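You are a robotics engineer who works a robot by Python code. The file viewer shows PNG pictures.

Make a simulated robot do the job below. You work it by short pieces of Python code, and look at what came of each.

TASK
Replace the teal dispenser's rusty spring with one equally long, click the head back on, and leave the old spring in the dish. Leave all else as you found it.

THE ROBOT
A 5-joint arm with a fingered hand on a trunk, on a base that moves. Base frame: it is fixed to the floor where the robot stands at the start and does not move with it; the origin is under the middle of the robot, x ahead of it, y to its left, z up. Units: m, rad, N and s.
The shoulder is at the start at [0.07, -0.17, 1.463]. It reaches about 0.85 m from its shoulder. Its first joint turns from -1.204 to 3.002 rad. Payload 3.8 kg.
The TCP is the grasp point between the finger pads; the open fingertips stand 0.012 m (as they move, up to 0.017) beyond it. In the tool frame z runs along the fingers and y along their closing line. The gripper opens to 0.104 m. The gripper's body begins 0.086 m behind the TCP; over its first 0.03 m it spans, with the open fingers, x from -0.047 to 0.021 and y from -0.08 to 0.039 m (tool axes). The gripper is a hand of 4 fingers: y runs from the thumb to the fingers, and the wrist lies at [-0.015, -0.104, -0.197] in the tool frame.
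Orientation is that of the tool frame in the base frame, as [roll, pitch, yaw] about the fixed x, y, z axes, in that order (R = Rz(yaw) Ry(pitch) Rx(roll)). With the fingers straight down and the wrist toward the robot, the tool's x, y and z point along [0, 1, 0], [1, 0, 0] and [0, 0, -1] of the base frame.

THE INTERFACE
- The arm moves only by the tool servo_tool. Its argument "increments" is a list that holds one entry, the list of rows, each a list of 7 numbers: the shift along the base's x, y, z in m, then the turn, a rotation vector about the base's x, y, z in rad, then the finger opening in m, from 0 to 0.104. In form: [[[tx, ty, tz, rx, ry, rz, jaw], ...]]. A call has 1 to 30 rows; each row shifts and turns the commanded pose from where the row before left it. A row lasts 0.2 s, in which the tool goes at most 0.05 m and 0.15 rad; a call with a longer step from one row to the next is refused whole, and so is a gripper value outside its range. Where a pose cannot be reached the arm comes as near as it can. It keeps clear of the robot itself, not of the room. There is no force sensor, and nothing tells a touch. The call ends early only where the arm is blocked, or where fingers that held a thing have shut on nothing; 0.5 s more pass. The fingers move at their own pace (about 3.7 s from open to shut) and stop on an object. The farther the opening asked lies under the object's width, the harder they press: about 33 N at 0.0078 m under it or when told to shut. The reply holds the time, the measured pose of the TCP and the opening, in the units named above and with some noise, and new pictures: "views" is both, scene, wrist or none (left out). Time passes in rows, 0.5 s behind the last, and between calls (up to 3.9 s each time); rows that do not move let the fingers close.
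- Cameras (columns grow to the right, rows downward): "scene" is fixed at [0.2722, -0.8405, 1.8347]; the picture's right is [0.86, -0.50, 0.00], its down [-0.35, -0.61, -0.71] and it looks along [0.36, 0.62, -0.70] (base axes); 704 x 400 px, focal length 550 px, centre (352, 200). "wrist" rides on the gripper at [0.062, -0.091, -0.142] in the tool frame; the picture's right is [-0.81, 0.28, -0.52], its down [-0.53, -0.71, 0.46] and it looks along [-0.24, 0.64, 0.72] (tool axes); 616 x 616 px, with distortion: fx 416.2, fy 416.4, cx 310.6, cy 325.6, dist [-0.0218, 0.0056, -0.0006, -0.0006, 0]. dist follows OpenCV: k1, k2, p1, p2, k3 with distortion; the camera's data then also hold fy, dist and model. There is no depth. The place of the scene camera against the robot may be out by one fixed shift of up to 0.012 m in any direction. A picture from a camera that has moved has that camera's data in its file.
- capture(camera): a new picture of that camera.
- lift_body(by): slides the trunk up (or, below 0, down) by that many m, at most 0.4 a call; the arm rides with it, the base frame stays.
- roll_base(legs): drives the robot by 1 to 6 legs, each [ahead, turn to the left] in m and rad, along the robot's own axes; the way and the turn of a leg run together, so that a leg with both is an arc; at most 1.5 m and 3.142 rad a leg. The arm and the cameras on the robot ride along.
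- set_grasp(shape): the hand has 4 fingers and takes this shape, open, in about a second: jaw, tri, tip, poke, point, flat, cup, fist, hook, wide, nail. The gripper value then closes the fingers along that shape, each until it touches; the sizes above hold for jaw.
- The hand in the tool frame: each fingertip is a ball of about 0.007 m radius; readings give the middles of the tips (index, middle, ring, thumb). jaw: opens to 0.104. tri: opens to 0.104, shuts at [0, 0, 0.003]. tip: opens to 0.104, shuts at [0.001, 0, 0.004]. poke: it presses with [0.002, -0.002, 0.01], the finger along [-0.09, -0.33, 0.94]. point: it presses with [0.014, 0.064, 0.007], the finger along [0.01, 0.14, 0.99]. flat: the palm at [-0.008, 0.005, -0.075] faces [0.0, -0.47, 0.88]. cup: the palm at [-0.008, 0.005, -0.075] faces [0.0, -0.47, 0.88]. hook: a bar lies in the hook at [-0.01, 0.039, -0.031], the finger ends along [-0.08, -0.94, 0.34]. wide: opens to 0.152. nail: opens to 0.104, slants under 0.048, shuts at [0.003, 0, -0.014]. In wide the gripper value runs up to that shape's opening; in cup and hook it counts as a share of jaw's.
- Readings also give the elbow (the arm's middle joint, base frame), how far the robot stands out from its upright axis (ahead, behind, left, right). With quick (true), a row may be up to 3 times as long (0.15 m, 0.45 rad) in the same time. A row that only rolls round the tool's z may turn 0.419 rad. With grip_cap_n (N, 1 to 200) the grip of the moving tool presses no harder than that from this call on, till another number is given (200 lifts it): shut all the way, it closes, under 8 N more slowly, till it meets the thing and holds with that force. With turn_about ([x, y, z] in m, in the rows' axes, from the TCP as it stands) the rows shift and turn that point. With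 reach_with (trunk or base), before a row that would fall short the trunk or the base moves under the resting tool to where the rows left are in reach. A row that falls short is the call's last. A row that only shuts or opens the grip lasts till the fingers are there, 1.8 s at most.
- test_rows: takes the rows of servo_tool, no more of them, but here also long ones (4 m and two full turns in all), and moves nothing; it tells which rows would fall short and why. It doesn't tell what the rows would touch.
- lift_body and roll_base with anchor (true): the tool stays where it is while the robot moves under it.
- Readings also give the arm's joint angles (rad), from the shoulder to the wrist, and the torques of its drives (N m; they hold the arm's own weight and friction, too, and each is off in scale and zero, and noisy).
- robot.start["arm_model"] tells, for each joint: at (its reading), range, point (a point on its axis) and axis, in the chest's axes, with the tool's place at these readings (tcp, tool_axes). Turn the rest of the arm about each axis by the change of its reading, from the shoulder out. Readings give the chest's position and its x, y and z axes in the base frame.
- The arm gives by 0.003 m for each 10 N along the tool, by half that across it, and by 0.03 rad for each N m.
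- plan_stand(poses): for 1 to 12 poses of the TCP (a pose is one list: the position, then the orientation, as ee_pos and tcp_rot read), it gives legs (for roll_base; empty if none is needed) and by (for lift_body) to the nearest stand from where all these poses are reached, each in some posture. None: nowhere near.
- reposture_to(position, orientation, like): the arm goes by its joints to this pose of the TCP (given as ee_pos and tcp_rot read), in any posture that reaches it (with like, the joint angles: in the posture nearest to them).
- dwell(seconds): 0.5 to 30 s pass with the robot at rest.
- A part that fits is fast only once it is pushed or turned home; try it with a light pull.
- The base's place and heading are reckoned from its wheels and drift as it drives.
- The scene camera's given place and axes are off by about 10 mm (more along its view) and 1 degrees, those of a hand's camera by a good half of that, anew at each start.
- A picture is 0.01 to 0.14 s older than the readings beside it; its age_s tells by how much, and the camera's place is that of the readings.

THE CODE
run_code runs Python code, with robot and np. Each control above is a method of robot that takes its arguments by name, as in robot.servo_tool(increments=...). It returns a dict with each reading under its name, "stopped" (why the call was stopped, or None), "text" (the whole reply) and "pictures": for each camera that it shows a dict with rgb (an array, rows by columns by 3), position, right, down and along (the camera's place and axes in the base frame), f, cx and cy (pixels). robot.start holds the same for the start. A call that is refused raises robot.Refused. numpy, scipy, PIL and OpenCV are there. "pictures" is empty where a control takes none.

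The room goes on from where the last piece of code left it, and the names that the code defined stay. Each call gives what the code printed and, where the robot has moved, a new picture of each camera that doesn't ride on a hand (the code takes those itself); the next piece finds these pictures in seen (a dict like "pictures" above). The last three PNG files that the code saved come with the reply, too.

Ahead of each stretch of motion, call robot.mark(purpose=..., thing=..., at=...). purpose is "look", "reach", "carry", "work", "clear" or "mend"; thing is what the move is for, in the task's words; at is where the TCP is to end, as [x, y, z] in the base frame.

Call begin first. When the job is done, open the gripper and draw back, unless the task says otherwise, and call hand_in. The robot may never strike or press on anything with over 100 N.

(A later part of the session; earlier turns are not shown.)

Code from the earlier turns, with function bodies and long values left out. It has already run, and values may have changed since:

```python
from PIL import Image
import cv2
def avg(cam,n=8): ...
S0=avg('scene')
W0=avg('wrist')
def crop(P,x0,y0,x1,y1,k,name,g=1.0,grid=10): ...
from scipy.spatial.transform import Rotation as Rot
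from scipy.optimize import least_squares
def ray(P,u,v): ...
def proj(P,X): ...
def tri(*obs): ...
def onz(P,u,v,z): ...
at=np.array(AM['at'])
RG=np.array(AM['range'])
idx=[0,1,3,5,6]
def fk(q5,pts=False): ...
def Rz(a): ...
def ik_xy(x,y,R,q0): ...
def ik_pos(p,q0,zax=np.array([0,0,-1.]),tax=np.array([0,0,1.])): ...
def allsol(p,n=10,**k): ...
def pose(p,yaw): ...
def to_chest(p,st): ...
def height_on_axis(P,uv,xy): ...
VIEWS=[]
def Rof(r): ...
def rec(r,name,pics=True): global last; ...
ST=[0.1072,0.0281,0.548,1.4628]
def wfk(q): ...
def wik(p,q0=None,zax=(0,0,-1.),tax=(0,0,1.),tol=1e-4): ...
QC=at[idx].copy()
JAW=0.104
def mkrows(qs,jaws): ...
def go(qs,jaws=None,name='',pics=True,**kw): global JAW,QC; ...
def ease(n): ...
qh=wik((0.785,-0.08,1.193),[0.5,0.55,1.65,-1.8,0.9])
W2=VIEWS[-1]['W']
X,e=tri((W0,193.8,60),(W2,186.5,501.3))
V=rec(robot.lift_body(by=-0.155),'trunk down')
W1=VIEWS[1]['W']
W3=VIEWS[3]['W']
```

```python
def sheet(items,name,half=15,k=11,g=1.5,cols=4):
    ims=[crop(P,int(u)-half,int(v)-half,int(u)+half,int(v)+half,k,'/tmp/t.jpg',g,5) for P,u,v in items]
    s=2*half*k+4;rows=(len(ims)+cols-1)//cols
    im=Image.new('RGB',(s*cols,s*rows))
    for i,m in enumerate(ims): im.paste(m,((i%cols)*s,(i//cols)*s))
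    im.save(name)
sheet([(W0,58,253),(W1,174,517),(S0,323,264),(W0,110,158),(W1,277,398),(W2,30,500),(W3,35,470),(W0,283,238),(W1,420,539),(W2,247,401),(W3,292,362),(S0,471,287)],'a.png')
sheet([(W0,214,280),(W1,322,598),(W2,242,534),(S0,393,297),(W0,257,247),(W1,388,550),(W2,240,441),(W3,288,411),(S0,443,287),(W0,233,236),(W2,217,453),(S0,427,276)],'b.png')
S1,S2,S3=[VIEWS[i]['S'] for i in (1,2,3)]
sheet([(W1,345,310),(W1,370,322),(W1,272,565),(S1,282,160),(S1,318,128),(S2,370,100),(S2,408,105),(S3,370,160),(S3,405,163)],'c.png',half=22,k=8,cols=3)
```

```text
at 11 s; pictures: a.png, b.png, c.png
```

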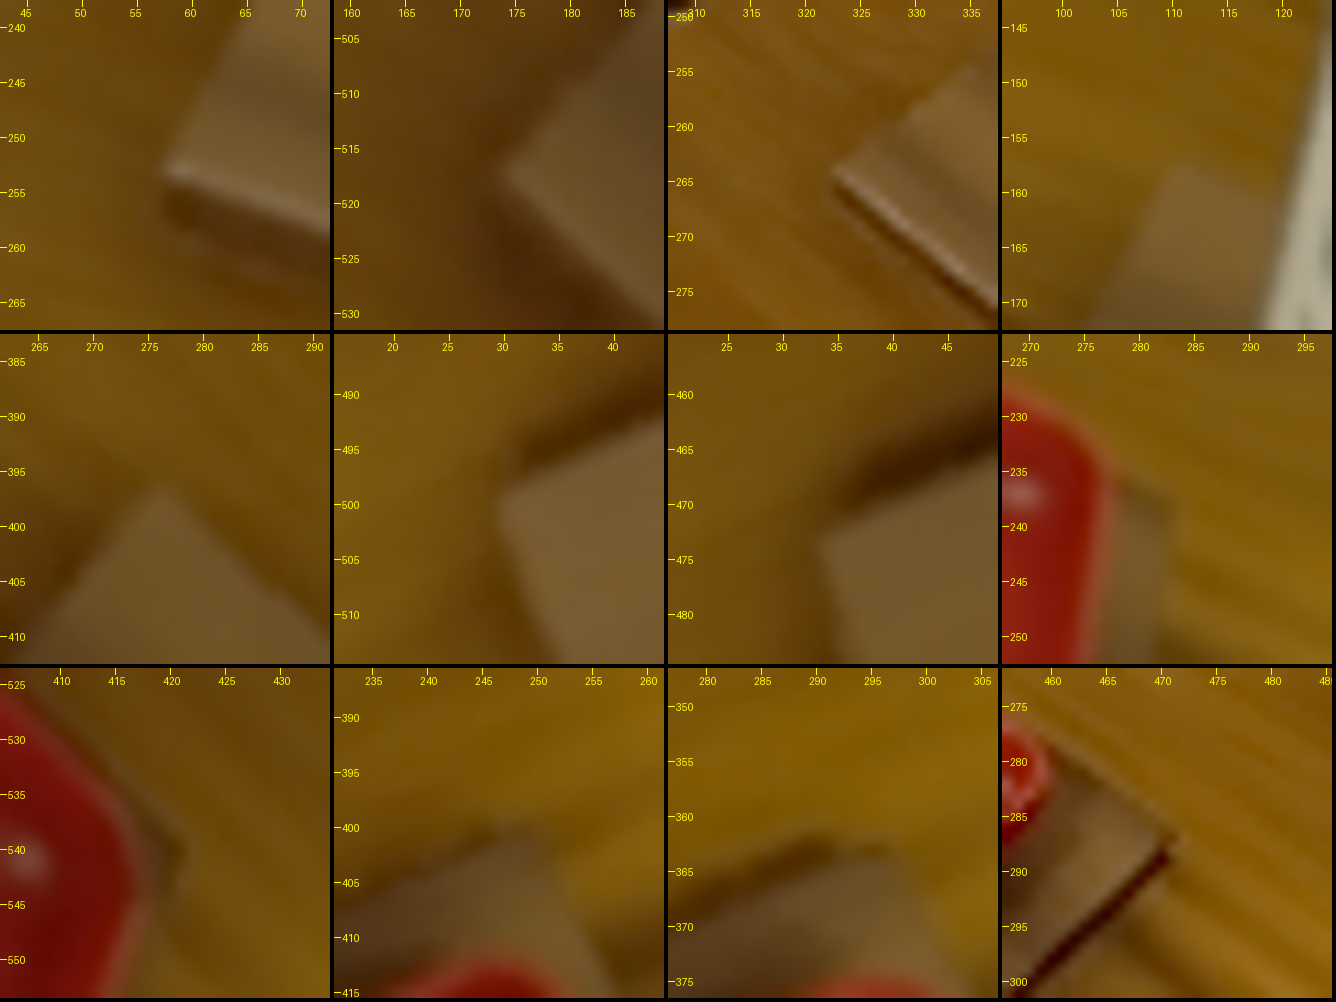

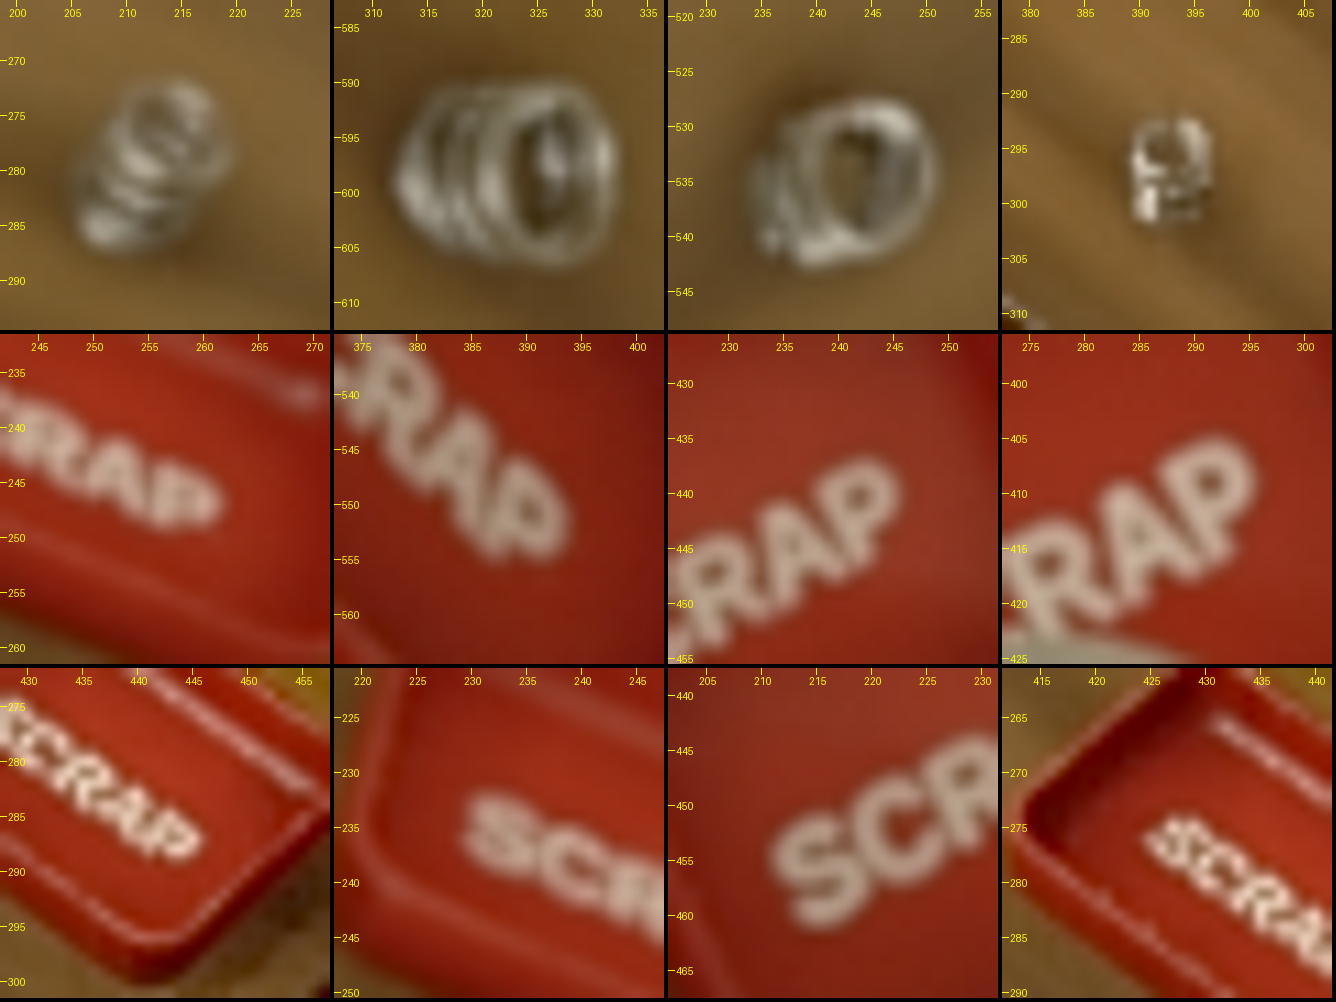

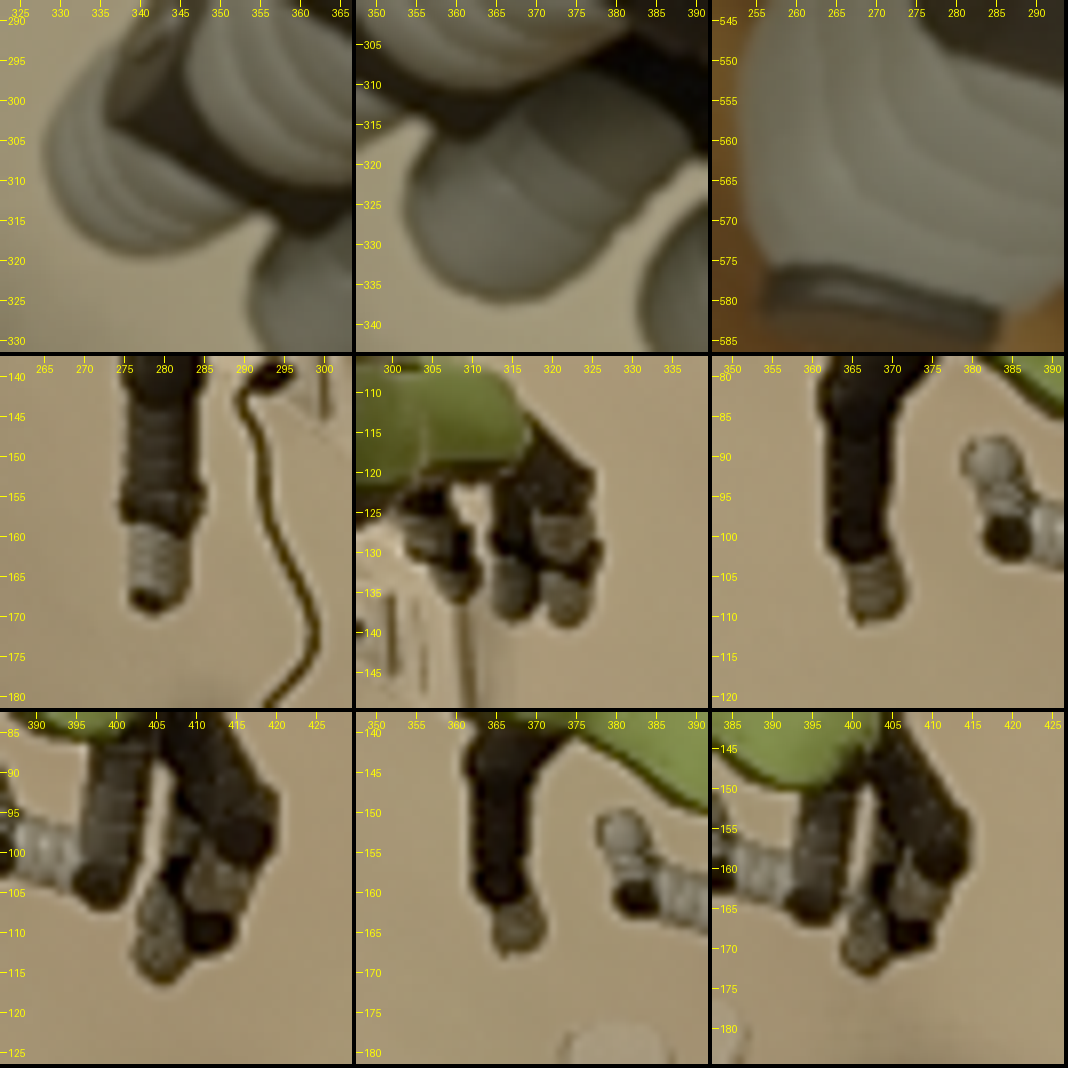

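```python
def camR(P): return np.stack([P['right'],P['down'],P['along']],1)
for V in VIEWS:
    R=Rof(V['r']);print(V['name'],R.T@(V['W']['position']-V['r']['ee_pos']),Rot.from_matrix(R.T@camR(V['W'])).as_rotvec())
CP=np.mean([Rof(V['r']).T@(V['W']['position']-V['r']['ee_pos']) for V in VIEWS],0)
CR=Rot.from_matrix([Rof(V['r']).T@camR(V['W']) for V in VIEWS]).mean().as_matrix()
def toolpose(V):
    R=Rot.from_matrix(camR(V['W'])@CR.T).as_matrix();return V['W']['position']-R@CP,R
def mk(P,p,R): 
    Q=dict(P);Q.update(position=p,right=R[:,0],down=R[:,1],along=R[:,2]);return Q
rv=lambda v:Rot.from_rotvec(v).as_matrix()
OBS={'bNL':{0:(57.7,253),1:(173.8,517.4),'S':(322.5,264.2)},
'bFL':{0:(110,157.5),1:(276,396),2:(29.3,499.3),3:(33.3,473.3)},
'bFR':{0:(283,238.5),1:(421,540),2:(249.7,399.7),3:(297.3,362.5),'S':(471,286.8)},
'bNR':{0:(269.5,330.5),'S':(415.2,339.6)},
'short_top':{0:(214.3,276.5),1:(326,598.4),2:(244.3,534.5),'S':(393,295)},
'P':{0:(258.5,246.2),1:(390.3,550.7),2:(242,440.3),3:(291.5,409),'S':(443,286.8)},
'S':{0:(233,235.6),2:(215.4,455.9),'S':(427.5,276.3)},
'headtop':{0:(193.8,60),2:(187.3,501.5),3:(282,456.5),'S':(379.6,180.3)},
'collar':{0:(178.8,104.8),2:(165,512.5),3:(234,478.7),'S':(379.2,198.8)},
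'long_top':{0:(256.5,287.8),'S':(414.0,308)},
'spout':{0:(179.3,94.3),2:(211.8,570.3),3:(322,562.5),'S':(362.8,195.3)}}
TIPW=[(3,0,(325,335.8)),(3,1,(353,353.6)),(1,0,(341.3,306.3)),(1,1,(366.3,324.6))]
TIPS=[(1,3,(279.2,165.3)),(1,2,(321.8,136)),(1,1,(315,135.3)),(2,3,(368,106.7)),(2,1,(405.7,113)),(3,3,(367.7,164.3)),(3,1,(401.7,170.3))]
def wcam(i,x,dv=None):
    p,R=toolpose(VIEWS[i])
    if dv is not None: p=p+dv[:3];R=rv(dv[3:])@R
    if i==0: p=Rz(x[14])@p+[x[12],x[13],0];R=Rz(x[14])@R
    return mk(VIEWS[i]['W'],p+R@(CP+x[:3]),R@rv(x[3:6])@CR)
def tcam(x,i=0): return mk(VIEWS[i]['W'],CP+x[:3],rv(x[3:6])@CR)
def scam(x,i=0): return mk(VIEWS[i]['S'],S0['position']+x[6:9],rv(x[9:12])@camR(S0))
def BA():
    global XC,PTS,DV
    names=list(OBS);vs=sorted({v for o in OBS.values() for v in o if v!='S'})
    P0=[tri(*[((S0 if v=='S' else VIEWS[v]['W']),*uv) for v,uv in OBS[n].items()])[0] for n in names]
    def un(x): return dict(zip(names,x[15:15+3*len(names)].reshape(-1,3))),dict(zip(vs,x[15+3*len(names):].reshape(-1,6)))
    def f(x,show=False):
        pts,dv=un(x);C={v:wcam(v,x,dv[v]) for v in vs};C['S']=scam(x)
        r=[x[:3]/0.004,x[3:6]/0.008,x[6:9]/0.012,x[9:12]/0.015,x[12:14]/0.005,x[14:15]/0.02]
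        for v in vs: r+=[dv[v][:3]/0.0004,dv[v][3:]/0.001]
        for n in names:
            for v,uv in OBS[n].items():
                e=proj(C[v],pts[n])[0]-uv;r.append(e/(0.35 if v=='S' else 0.5))
                if show and np.abs(e).max()>0.8: print(n,v,e)
        for v,k,uv in TIPW:
            e=proj(tcam(x),VIEWS[v]['r']['fingertips'][k])[0]-uv;r.append(e/1.0)
            if show: print('tipW',v,k,e)
        for v,k,uv in TIPS:
            p,R=toolpose(VIEWS[v]);e=proj(C['S'],p+R@VIEWS[v]['r']['fingertips'][k])[0]-uv;r.append(e/0.6)
            if show: print('tipS',v,k,e)
        zb=np.array([pts[n][2] for n in('bNL','bFL','bFR','bNR')]);r.append((zb-zb.mean())/0.0003)
        r.append((pts['headtop']-pts['collar'])[:2]/0.0004)
        return np.concatenate(r)
    s=least_squares(f,np.r_[np.zeros(15),np.ravel(P0),np.zeros(6*len(vs))],x_scale=0.01,loss='soft_l1',f_scale=2)
    XC=s.x[:15];PTS,DV=un(s.x);f(s.x,True)
    sd=np.sqrt(np.diag(np.linalg.inv(s.jac.T@s.jac)))
    print('cost',s.cost,'\nx',XC,'\nsd',sd[:15])
    for i,n in enumerate(names): print(n,PTS[n],sd[15+3*i:18+3*i])
BA()
```

```text
start [ 0.0627 -0.0902 -0.1408] [-0.5823  0.8458  2.4867]
rolled [ 0.0617 -0.0916 -0.1413] [-0.579   0.843   2.4859]
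over head [ 0.0632 -0.0928 -0.1411] [-0.5825  0.8416  2.4865]
trunk down [ 0.0636 -0.0912 -0.1425] [-0.5866  0.8421  2.4854]
tipW 3 0 [ 0.089 -0.278]
tipW 3 1 [ 0.0606 -0.0917]
tipW 1 0 [ 0.0537 -0.2739]
tipW 1 1 [-0.3042  0.3572]
tipS 1 3 [0.1961 0.0736]
tipS 1 2 [0.1828 0.4583]
tipS 1 1 [0.1114 0.3729]
tipS 2 3 [ 0.1914 -0.2098]
tipS 2 1 [-0.3217 -0.392 ]
tipS 3 3 [ 0.1628 -0.0154]
tipS 3 1 [0.0255 0.1165]
cost 14.93844893915475 
x [ 0.003   0.0008  0.0031 -0.0035  0.0017  0.0014  0.0004  0.0002 -0.0061
  0.004   0.0081  0.0071 -0.0007  0.0034  0.0041] 
sd [0.0008 0.0009 0.0008 0.0019 0.0019 0.0042 0.0056 0.0055 0.0039 0.0042
 0.003  0.005  0.0019 0.0026 0.0028]
bNL [ 0.6336 -0.04    0.7429] [0.0008 0.0008 0.0018]
bFL [0.8334 0.014  0.7429] [0.0011 0.001  0.0018]
bFR [ 0.913  -0.2835  0.743 ] [0.0011 0.0013 0.0018]
bNR [ 0.7133 -0.3349  0.7429] [0.0012 0.0011 0.0018]
short_top [ 0.7275 -0.2194  0.762 ] [0.0008 0.0008 0.0018]
P [ 0.8512 -0.2523  0.7488] [0.001  0.0011 0.0019]
S [ 0.8373 -0.2072  0.7484] [0.001 0.001 0.002]
headtop [ 0.772  -0.0777  0.9958] [0.0005 0.0005 0.0009]
collar [ 0.7723 -0.0773  0.937 ] [0.0005 0.0005 0.0011]
long_top [ 0.7447 -0.281   0.7743] [0.0014 0.001  0.0022]
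spout [ 0.7208 -0.0913  0.9839] [0.0005 0.0005 0.0009]
at 11 s; pictures: none, as the robot has not moved
```

```python
for V in VIEWS: p,R=toolpose(V);print(V['name'],p,R[:,2],np.degrees(np.arctan2(R[1,1],R[0,1])))
def circ(c,r,n=72,R=np.eye(3)):
    a=np.linspace(0,2*np.pi,n);return np.array(c)+(np.stack([r*np.cos(a),r*np.sin(a),0*a],1))@R.T
def overlay(P,box,k,name,curves,g=1.3):
    from PIL import ImageDraw
    im=crop(P,*box,k,'/tmp/t.jpg',g);d=ImageDraw.Draw(im);cols=[(255,0,0),(0,255,0),(0,160,255),(255,0,255),(255,255,0),(0,255,255)]
    for i,c in enumerate(curves):
        uv=(proj(P,c)-box[:2]+.5)*k
        for u,v in uv: d.ellipse([u-1,v-1,u+1,v+1],fill=cols[i%6])
    im.save(name)
WC=lambda i:wcam(i%len(VIEWS),XC,DV.get(i%len(VIEWS)))
ax=np.array([0.7721,-0.0775])
cv=[circ((*ax,z),r) for z,r in((0.9945,0.0165),(0.983,0.0165),(0.969,0.012),(0.937,0.0205),(0.938,0.009),(0.923,0.021))]
overlay(WC(0),(145,40,235,140),9,'a.png',cv);overlay(WC(3),(180,410,345,580),5.5,'b.png',cv);overlay(scam(XC,3),(350,168,410,228),14,'c.png',cv)
```

```text
start [ 0.4027 -0.2966  1.1133] [ 0.0002  0.001  -1.    ] -0.023584834043117685
rolled [ 0.6036 -0.0162  1.1142] [-0.0022  0.001  -1.    ] 31.38589338374178
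over head [ 0.7822 -0.0794  1.191 ] [-0.0028  0.0007 -1.    ] -37.92593571560767
trunk down [ 0.783  -0.0801  1.0382] [-0.0023 -0.0006 -1.    ] -37.96588355284912
at 11 s; pictures: a.png, b.png, c.png
```

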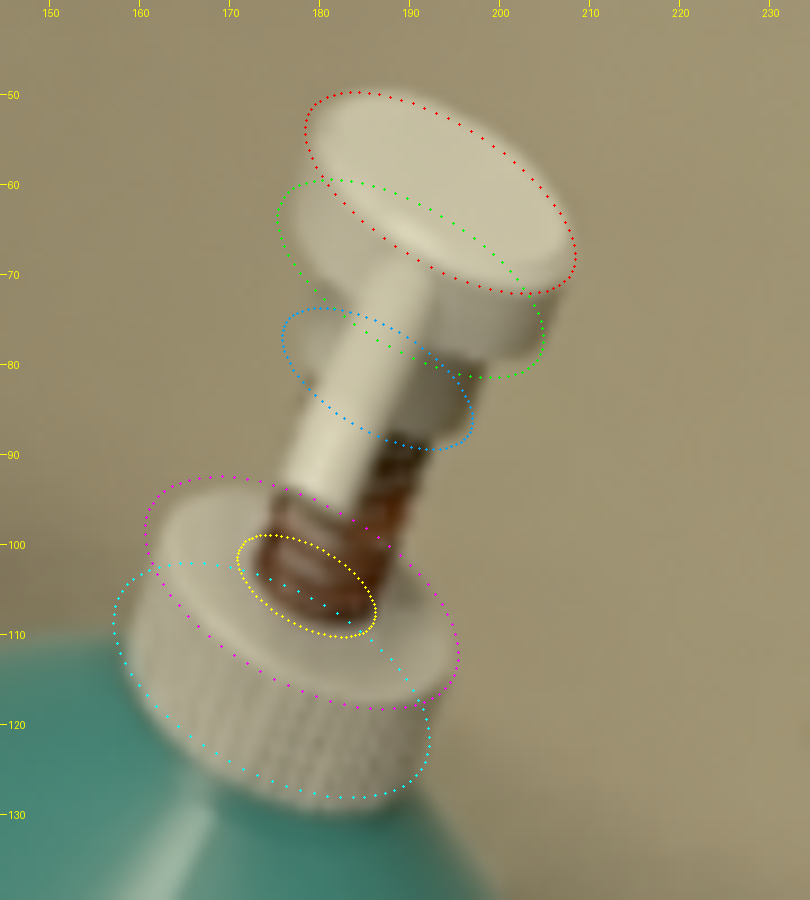

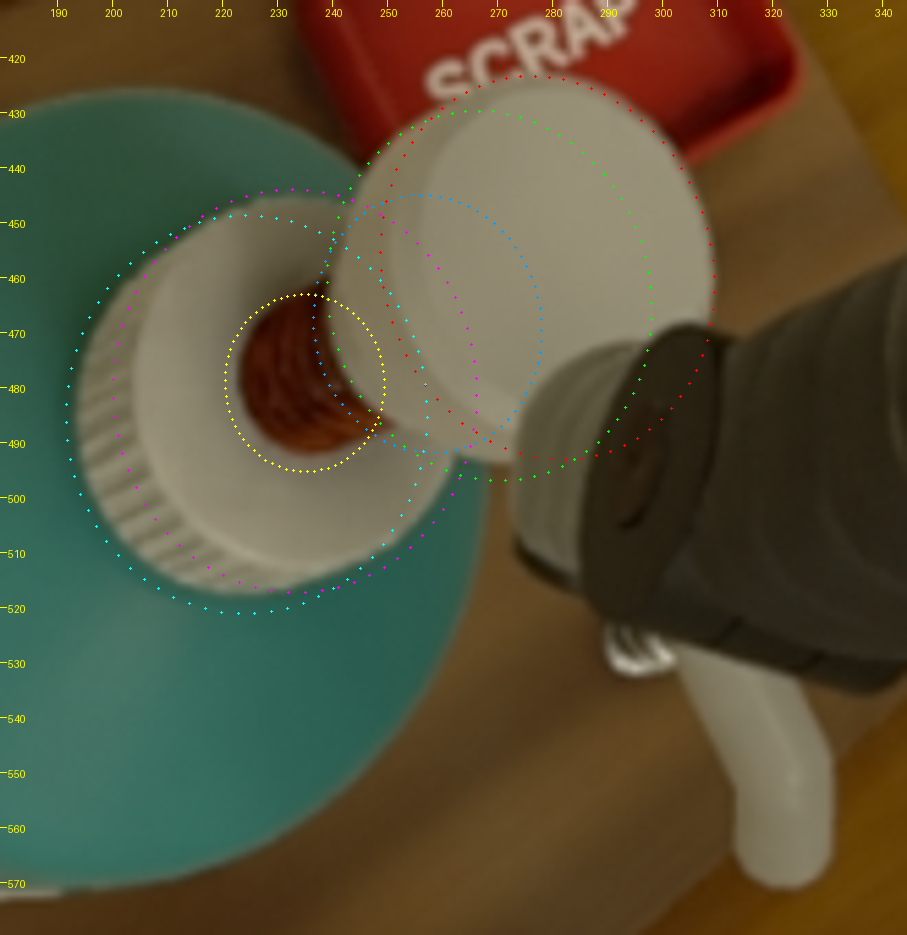

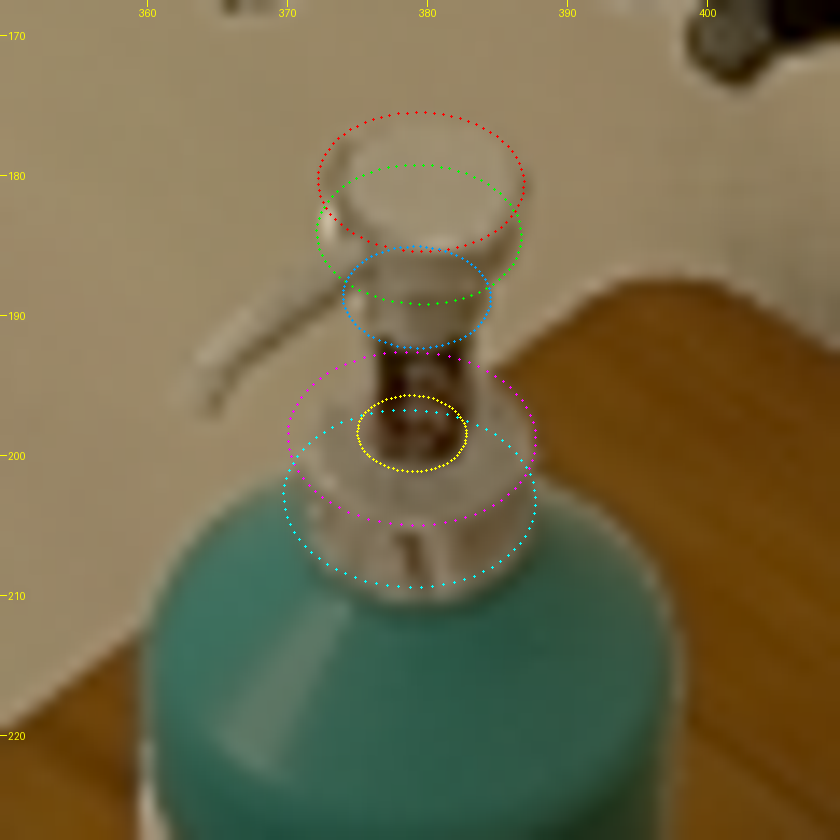

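```python
OFF=np.array([-0.0022,-0.0001,-0.0011])
def here(): return wfk(QC)[0]+OFF
def qpath(pts,**k):
    q=QC;L=[]
    for p in pts: q=wik(np.array(p)-OFF,q,**k);L.append(q)
    return L
def bez(ctrl,n):
    from math import comb
    c=np.array(ctrl,float);m=len(c)-1
    return [sum(comb(m,i)*s**i*(1-s)**(m-i)*c[i] for i in range(m+1)) for s in ease(n)]
G=np.array([*ax,0.993])
robot.mark(purpose='reach',thing="teal dispenser's head",at=G.tolist())
V=go(qpath(bez([here(),G+[0,0,0.035],G+[0,0,0.02],G],7)),0.044,'at head')
cv=[circ((*ax,z),r) for z,r in((0.9945,0.016),(0.984,0.016),(0.937,0.019))]
overlay(WC(-1),(210,320,400,500),5,'a.png',cv+[circ(toolpose(V)[0],0.0005)])
crop(V['S'],340,140,430,230,10,'b.png',1.3)
```

```text
cmd [ 0.7743 -0.0774  0.9941] [ 0.4057  0.5954  1.7582 -1.8658  1.0286]
at head stopped: None t 12.8 pos [0.7728, -0.0781, 0.9915] z-axis [-0.0031 -0.0014 -1.    ] yaw -36.77 w 0.0437
  q [0.4, 0.597, 0.0, 1.761, 0.0, -1.868, 1.033] tq [10.36, 6.03, 0.21, 4.38, 0.05, 0.57, -0.01] 
  tips [[0.0087, 0.0291, 0.0034], [-0.0079, 0.0288, 0.0036], [-0.0243, -0.0068, -0.0549], [0.0005, -0.0299, 0.0027]] 
  base [0.1084, 0.0278, 0.548] chest [0.1056, 0.0278, 1.3069]
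at 13 s; pictures: scene, a.png, b.png
```

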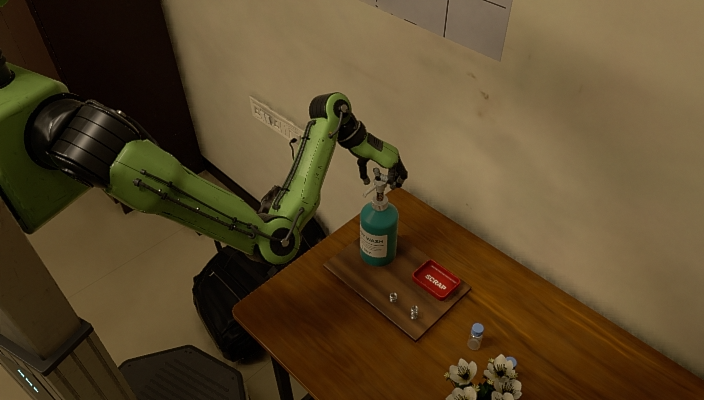

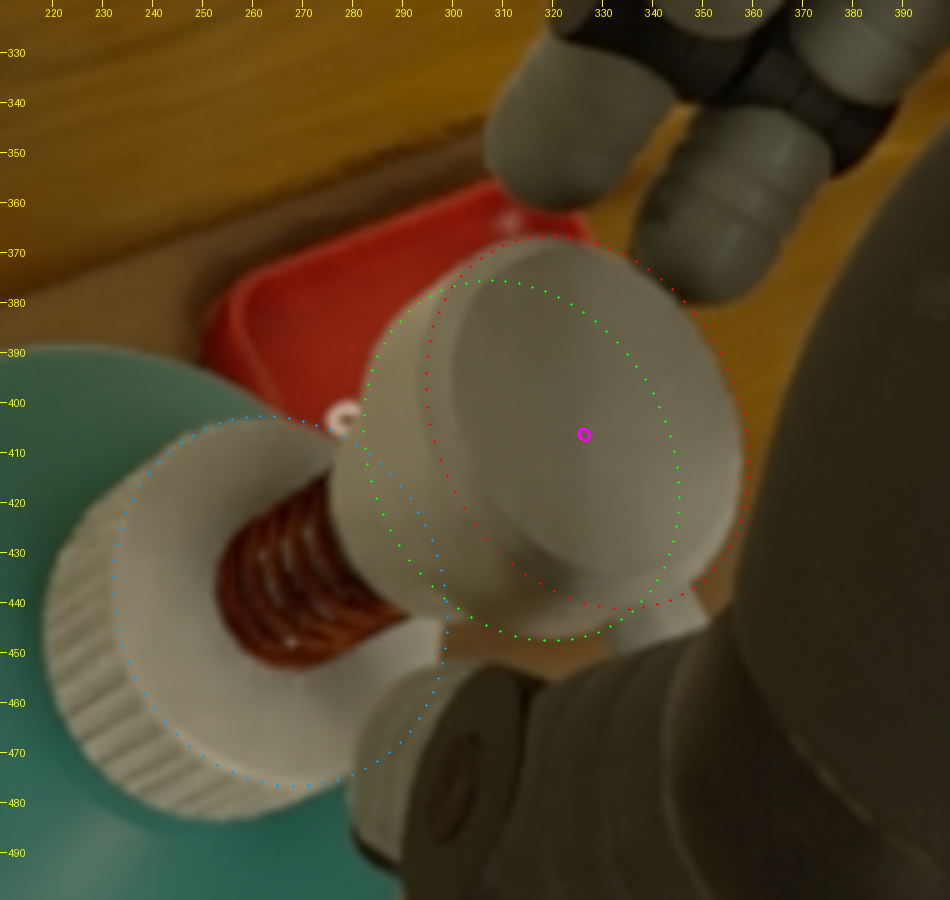

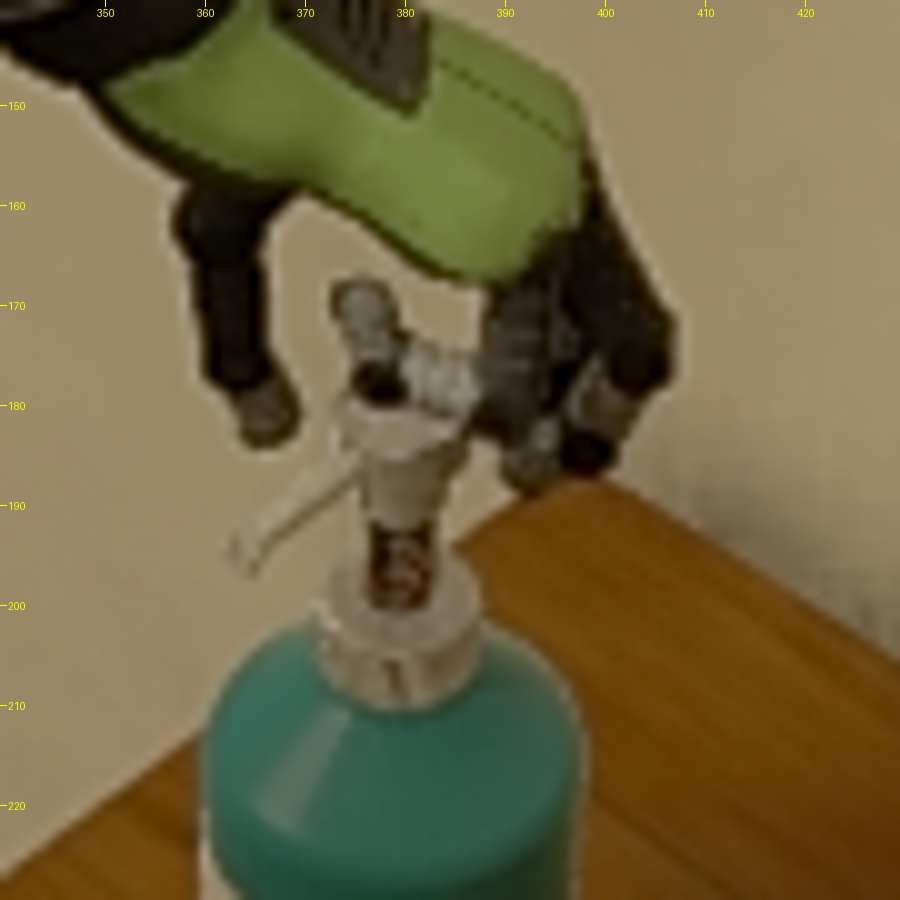

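```python
QG=QC.copy()
V=go([QC]*2,0.0,'head gripped',grip_cap_n=20)
overlay(WC(-1),(210,320,400,500),5,'a.png',cv+[circ(toolpose(V)[0],0.0005)])
crop(V['S'],340,140,430,230,10,'b.png',1.3)
def shift(A,B,box,mask=None):
    x0,y0,x1,y1=box;g=lambda P:np.asarray(P['rgb'],np.float32).mean(2)
    M=np.array([[1,0,x0],[0,1,y0]],np.float32)
    cc,M=cv2.findTransformECC(g(A)[y0:y1,x0:x1].copy(),g(B),M,cv2.MOTION_TRANSLATION,(3,100,1e-6),None,1)
    return M[:,2]-[x0,y0],round(cc,3)
print('collar',shift(VIEWS[-2]['W'],V['W'],(212,395,272,488)),'board corner',shift(VIEWS[-2]['W'],V['W'],(10,430,100,500)),'bottle scene',shift(S0,V['S'],(354,212,402,270)))
```

```text
cmd [ 0.7743 -0.0774  0.9941] [ 0.4057  0.5954  1.7582 -1.8658  1.0286]
head gripped stopped: None t 14.7 pos [0.7729, -0.0788, 0.9925] z-axis [-0.0007 -0.002  -1.    ] yaw -36.77 w 0.0225
  q [0.4, 0.597, 0.0, 1.761, 0.0, -1.866, 1.033] tq [10.09, 6.56, 0.02, 4.24, 0.04, 0.13, -0.02] 
  tips [[0.0096, 0.0183, 0.0044], [-0.0089, 0.0171, 0.0038], [-0.0249, -0.0062, -0.0621], [-0.0003, -0.022, 0.0025]] 
  base [0.1084, 0.0278, 0.548] chest [0.1057, 0.0279, 1.307]
collar (array([0.1271, 1.7622]), 0.992) board corner (array([0.3429, 1.5047]), 0.996) bottle scene (array([0.0065, 0.0949]), 0.965)
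at 15 s; pictures: scene, a.png, b.png
```

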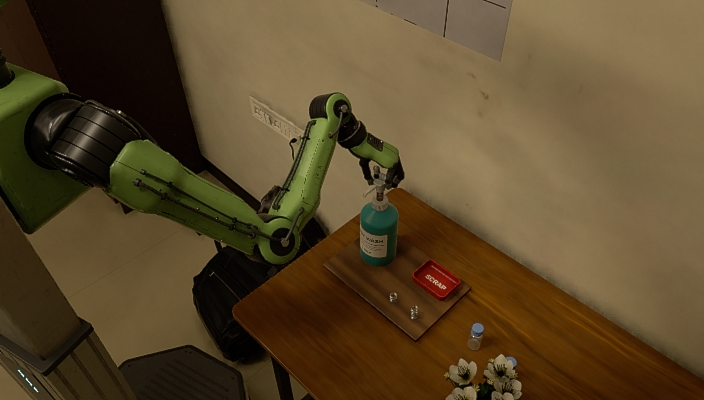

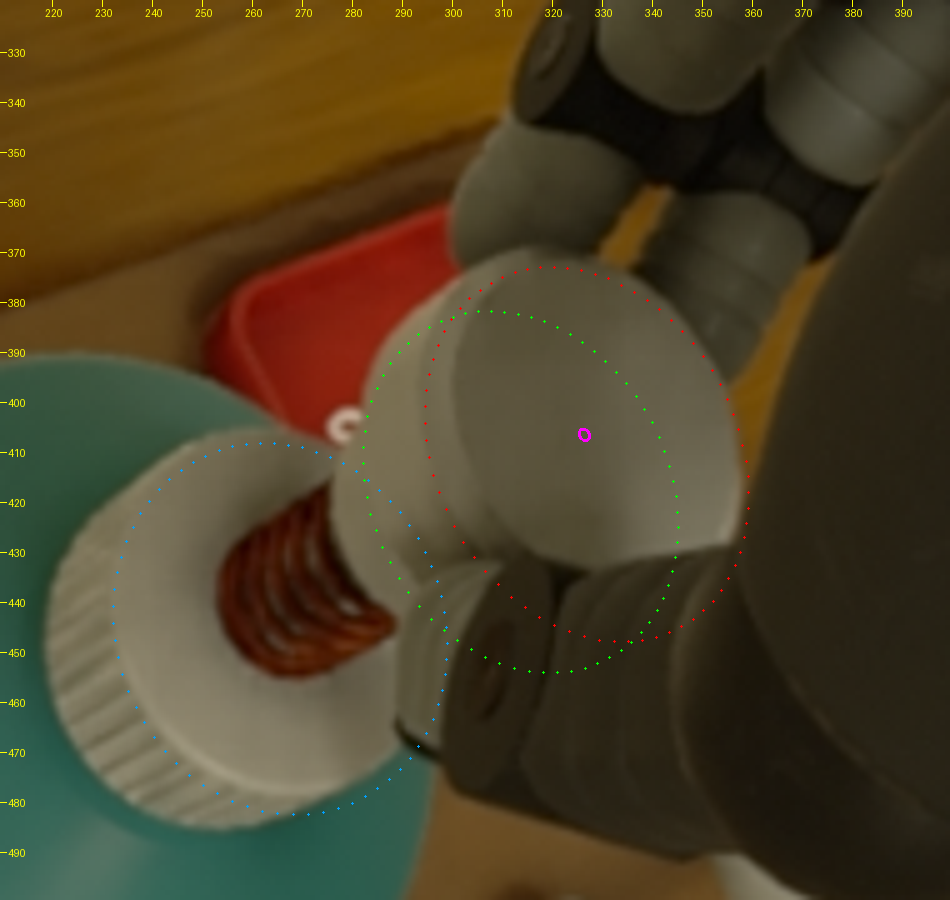

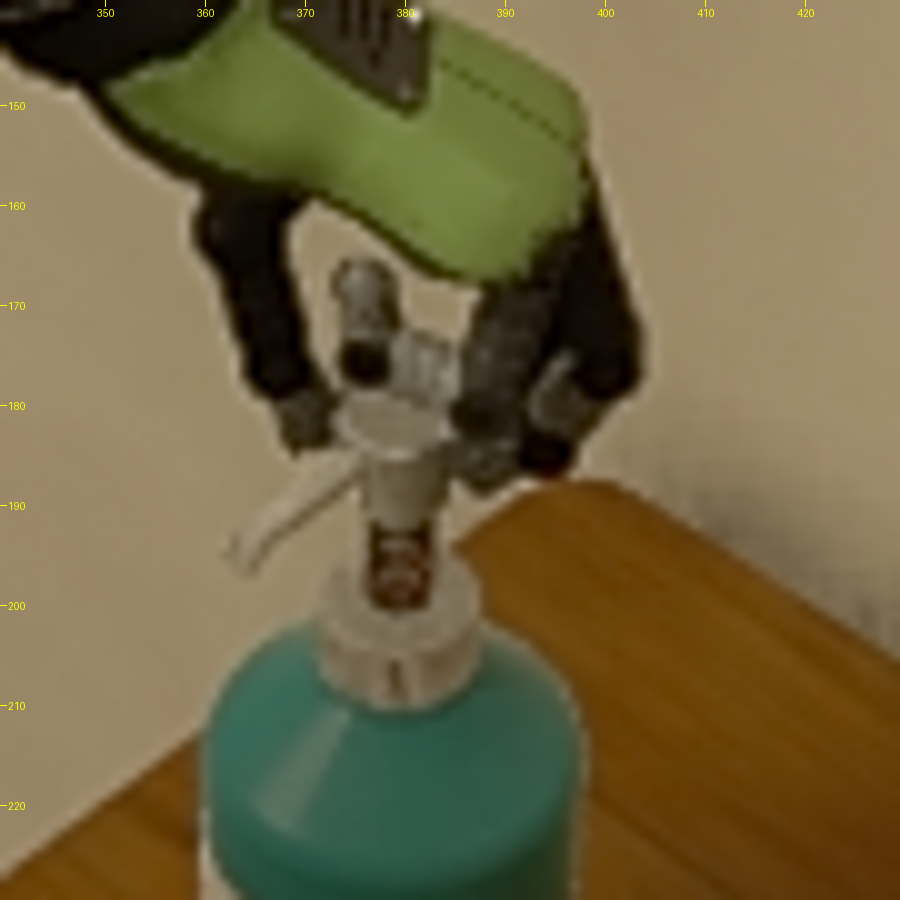

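```python
ty=wfk(QC)[1][:,1]
G1=here()+0.0012*ty
robot.mark(purpose='work',thing="teal dispenser's head",at=(G1+[0,0,0.035]).tolist())
V=go(qpath([G1+[0,0,d] for d in (0.001,0.003,0.005,0.007,0.009,0.011)]),0.0,'pull 11')
overlay(WC(-1),(200,320,400,510),5,'a.png',cv)
crop(V['S'],330,140,440,275,7,'b.png',1.3)
print('bottle scene',shift(S0,V['S'],(354,212,402,270)))
```

```text
cmd [ 0.7753 -0.0781  1.0051] [ 0.4287  0.6007  1.7637 -1.8964  1.0245]
pull 11 stopped: None t 16.2 pos [0.7744, -0.0779, 1.0019] z-axis [-0.0005  0.0004 -1.    ] yaw -37.23 w 0.0223
  q [0.424, 0.6, 0.0, 1.763, 0.0, -1.892, 1.028] tq [10.84, 6.5, 0.18, 4.22, 0.09, 0.38, -0.07] 
  tips [[0.0096, 0.0183, 0.0044], [-0.0084, 0.0183, 0.0038], [-0.0253, -0.0036, -0.0664], [-0.0003, -0.022, 0.0025]] 
  base [0.1084, 0.0278, 0.548] chest [0.1055, 0.0279, 1.307]
bottle scene (array([-0.0162,  0.1084]), 0.968)
at 16 s; pictures: scene, a.png, b.png
```

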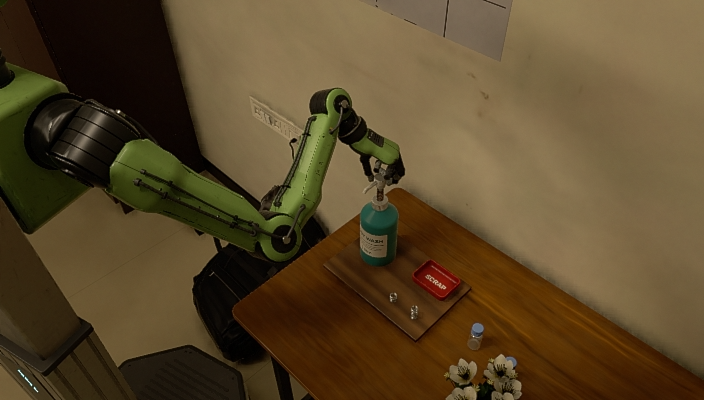

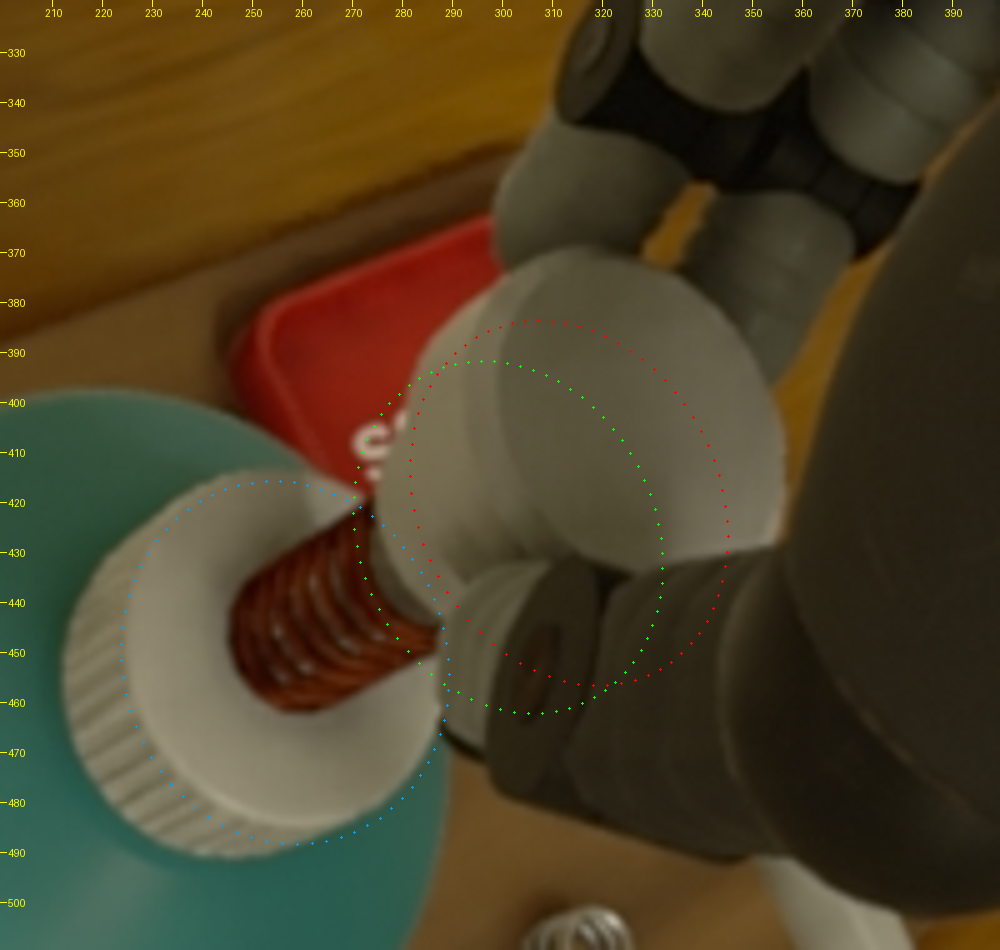

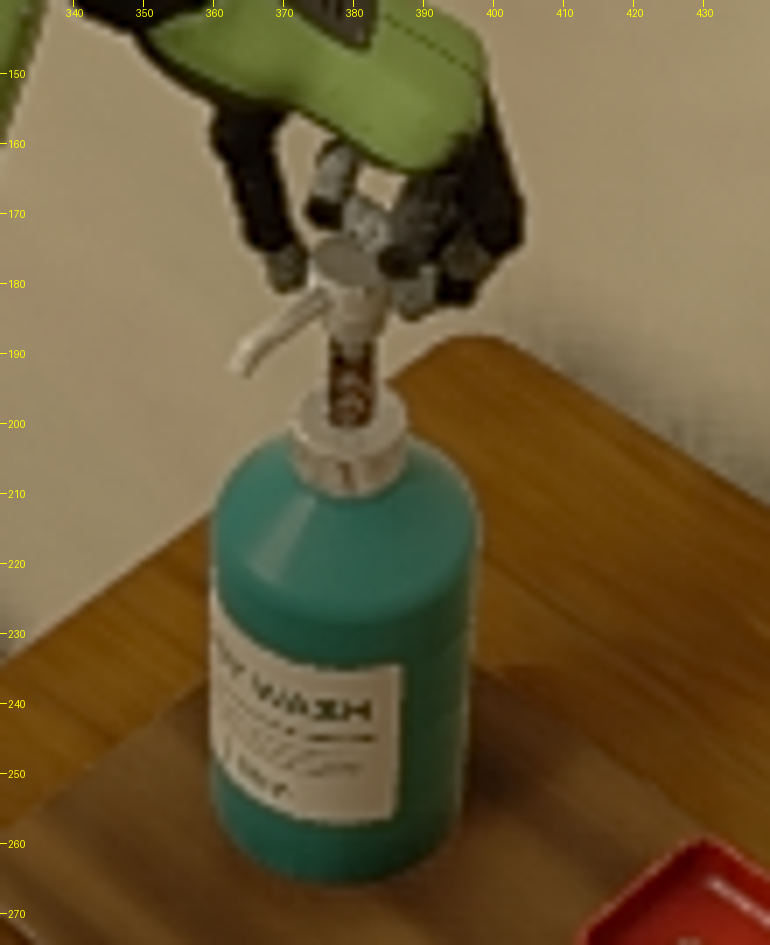

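```python
V=go(qpath([G1+[0,0,d] for d in (0.015,0.021,0.028,0.035,0.039)]),0.0,'head up')
overlay(WC(-1),(180,340,380,530),5,'a.png',cv[2:],1.6)
crop(V['S'],345,140,415,220,12,'b.png',1.3)
print('bottle scene',shift(S0,V['S'],(354,212,402,270)))
```

```text
cmd [ 0.7753 -0.0781  1.0331] [ 0.4847  0.6111  1.7855 -1.9727  1.0046]
head up stopped: None t 17.7 pos [0.7735, -0.0775, 1.0291] z-axis [ 0.0053  0.0009 -1.    ] yaw -38.15 w 0.0223
  q [0.475, 0.613, 0.0, 1.791, 0.0, -1.969, 1.012] tq [10.56, 6.07, -0.13, 4.18, 0.12, 0.34, -0.03] 
  tips [[0.0096, 0.0183, 0.0044], [-0.0084, 0.0183, 0.0038], [-0.0253, -0.0036, -0.0664], [-0.0003, -0.022, 0.0025]] 
  base [0.1084, 0.0278, 0.548] chest [0.1056, 0.0278, 1.307]
bottle scene (array([-0.0217,  0.0867]), 0.972)
at 18 s; pictures: scene, a.png, b.png
```

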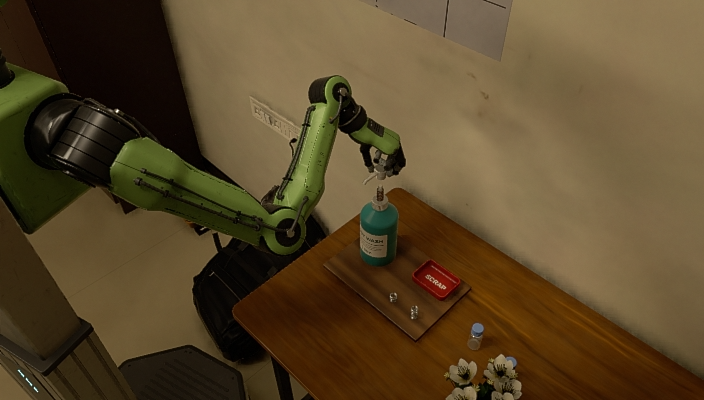

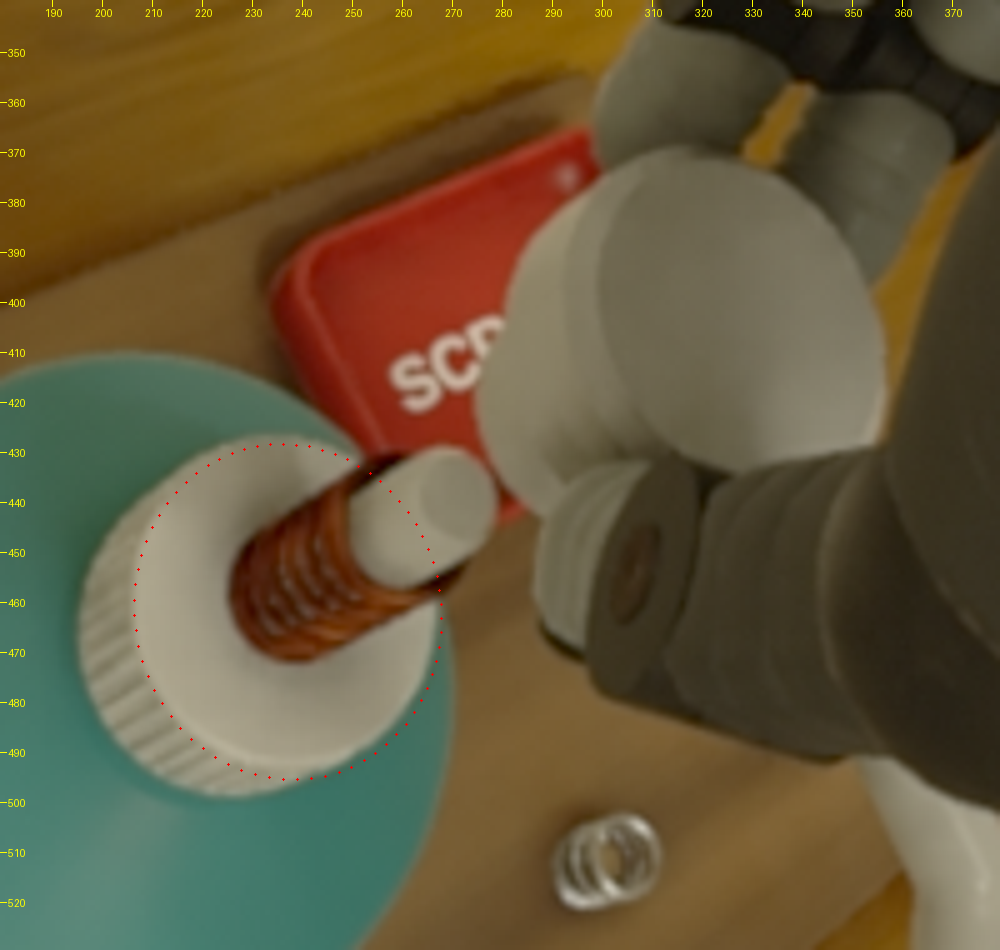

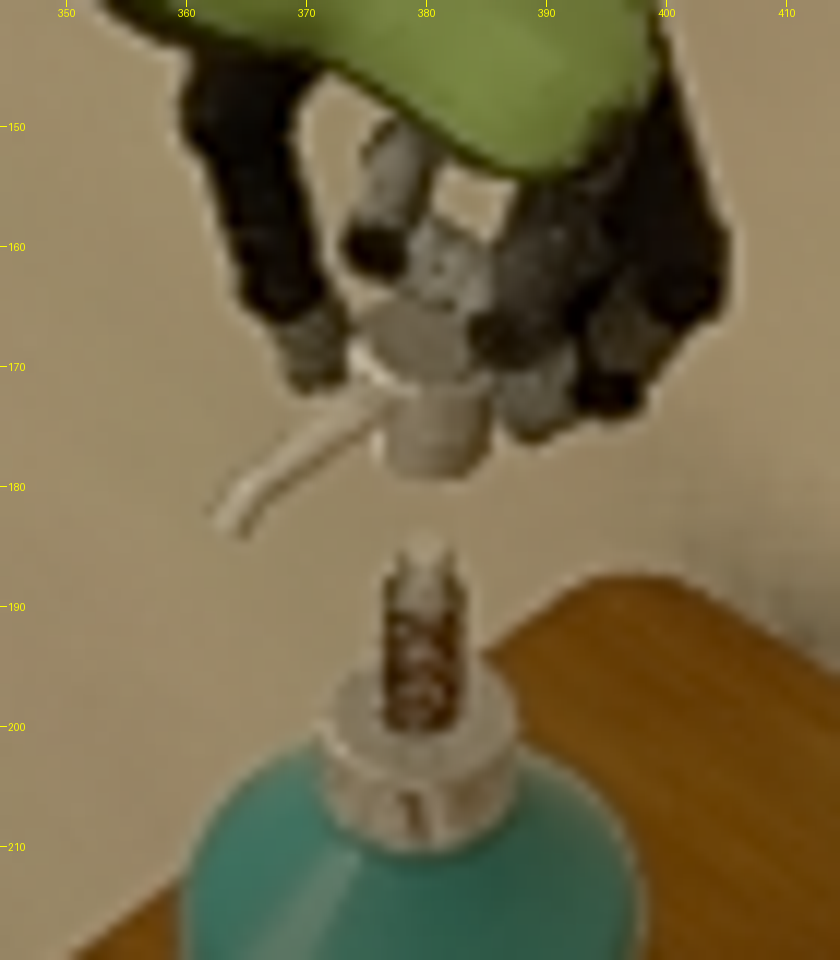

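```python
def align(P,X,uv):
    # slide the camera sideways so that X shows at uv
    o,d=ray(P,*uv);X=np.array(X);return mk(P,P['position']+(X-(o+d*np.dot(X-o,d))),camR(P))
iu=len(VIEWS)-1
Pa=align(WC(iu),(*ax,0.937),(236.3,461.0))
cv2=[circ((*ax,z),r) for z,r in((0.937,0.019),(0.938,0.0078),(0.9675,0.0078),(0.9795,0.0042),(0.977,0.0055))]
overlay(Pa,(195,410,295,505),10,'a.png',cv2,1.7)
overlay(scam(XC,iu),(360,172,400,212),22,'b.png',cv2,1.3)
def wik_soft(p,q0,mg=0.04):
    pc=to_chest(np.array(p)-OFF,ST)
    def f(q):
        pp,Rq=fk(q);return np.r_[pp-pc,0.01*(Rq[:,2]-[0,0,-1])]
    return least_squares(f,np.clip(q0,RG[idx,0]+mg+1e-3,RG[idx,1]-mg-1e-3),bounds=(RG[idx,0]+mg,RG[idx,1]-mg),xtol=1e-12,ftol=1e-12,gtol=1e-14).x
def qsoft(pts):
    q=QC;L=[]
    for p in pts: q=wik_soft(p,q);L.append(q)
    return L
HS=[((0,0,0.012),0.014),((0,0.025,0),0.018),((0,-0.028,0),0.01),((0,0.045,-0.035),0.022),((0,-0.04,-0.04),0.014),((-0.025,0.01,-0.05),0.025),((-0.012,0.015,-0.085),0.036),((-0.012,-0.035,-0.11),0.042),((-0.015,-0.07,-0.153),0.04),((-0.015,-0.104,-0.197),0.05),((0.062,-0.091,-0.142),0.02),((0.035,-0.08,-0.15),0.015)]
def clear(q):
    p,R=wfk(q);out=[]
    L=[Rz(ST[2])@a+[ST[0],ST[1],ST[3]] for a in fk(q,True)]
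    sp=[(p+R@np.array(c),r) for c,r in HS]+[(L[2]+(L[3]-L[2])*s,0.045) for s in (0,.25,.5,.75)]
    for c,r in sp:
        rad=np.linalg.norm(c[:2]-ax)
        out.append(min(np.hypot(max(rad-R_,0),max(c[2]-zt,0)) for R_,zt in((0.045,0.895),(0.033,0.912),(0.02,0.937),(0.008,0.98)))-r)
    return round(min(out),3),int(np.argmin(out))
def show(qs):
    rows=mkrows(qs,[0]*len(qs))
    for q,r in zip(qs,rows):
        p,R=wfk(q);print(p+OFF,'tilt %.1f yaw %.0f'%(np.degrees(np.arccos(min(1,-R[2,2]))),np.degrees(np.arctan2(R[1,1],R[0,1]))),np.round(q,2),clear(q),'step %.3f %.3f'%(np.linalg.norm(r[:3]),np.linalg.norm(r[3:6])))
PK=np.array([0.625,-0.155,0.778])
qs=qsoft(bez([here(),(0.65,-0.14,1.04),(0.625,-0.155,0.95),PK],14));show(qs)
```

```text
Traceback (most recent call last):
  File "code22", line 8, in <module>
    overlay(Pa,(195,410,295,505),10,'a.png',cv2,1.7)
    ~~~~~~~^^^^^^^^^^^^^^^^^^^^^^^^^^^^^^^^^^^^^^^^^
  File "code17", line 9, in overlay
    uv=(proj(P,c)-box[:2]+.5)*k
        ~~~~^^^^^
  File "code3", line 13, in proj
    return cv2.projectPoints(c,np.zeros(3),np.zeros(3),K,np.array(P.get('dist',np.zeros(5)),float))[0][:,0]
           ^^^^^^^^^^^^^^^^^
AttributeError: 'list' object has no attribute 'projectPoints'
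at 18 s; pictures: none, as the robot has not moved
```

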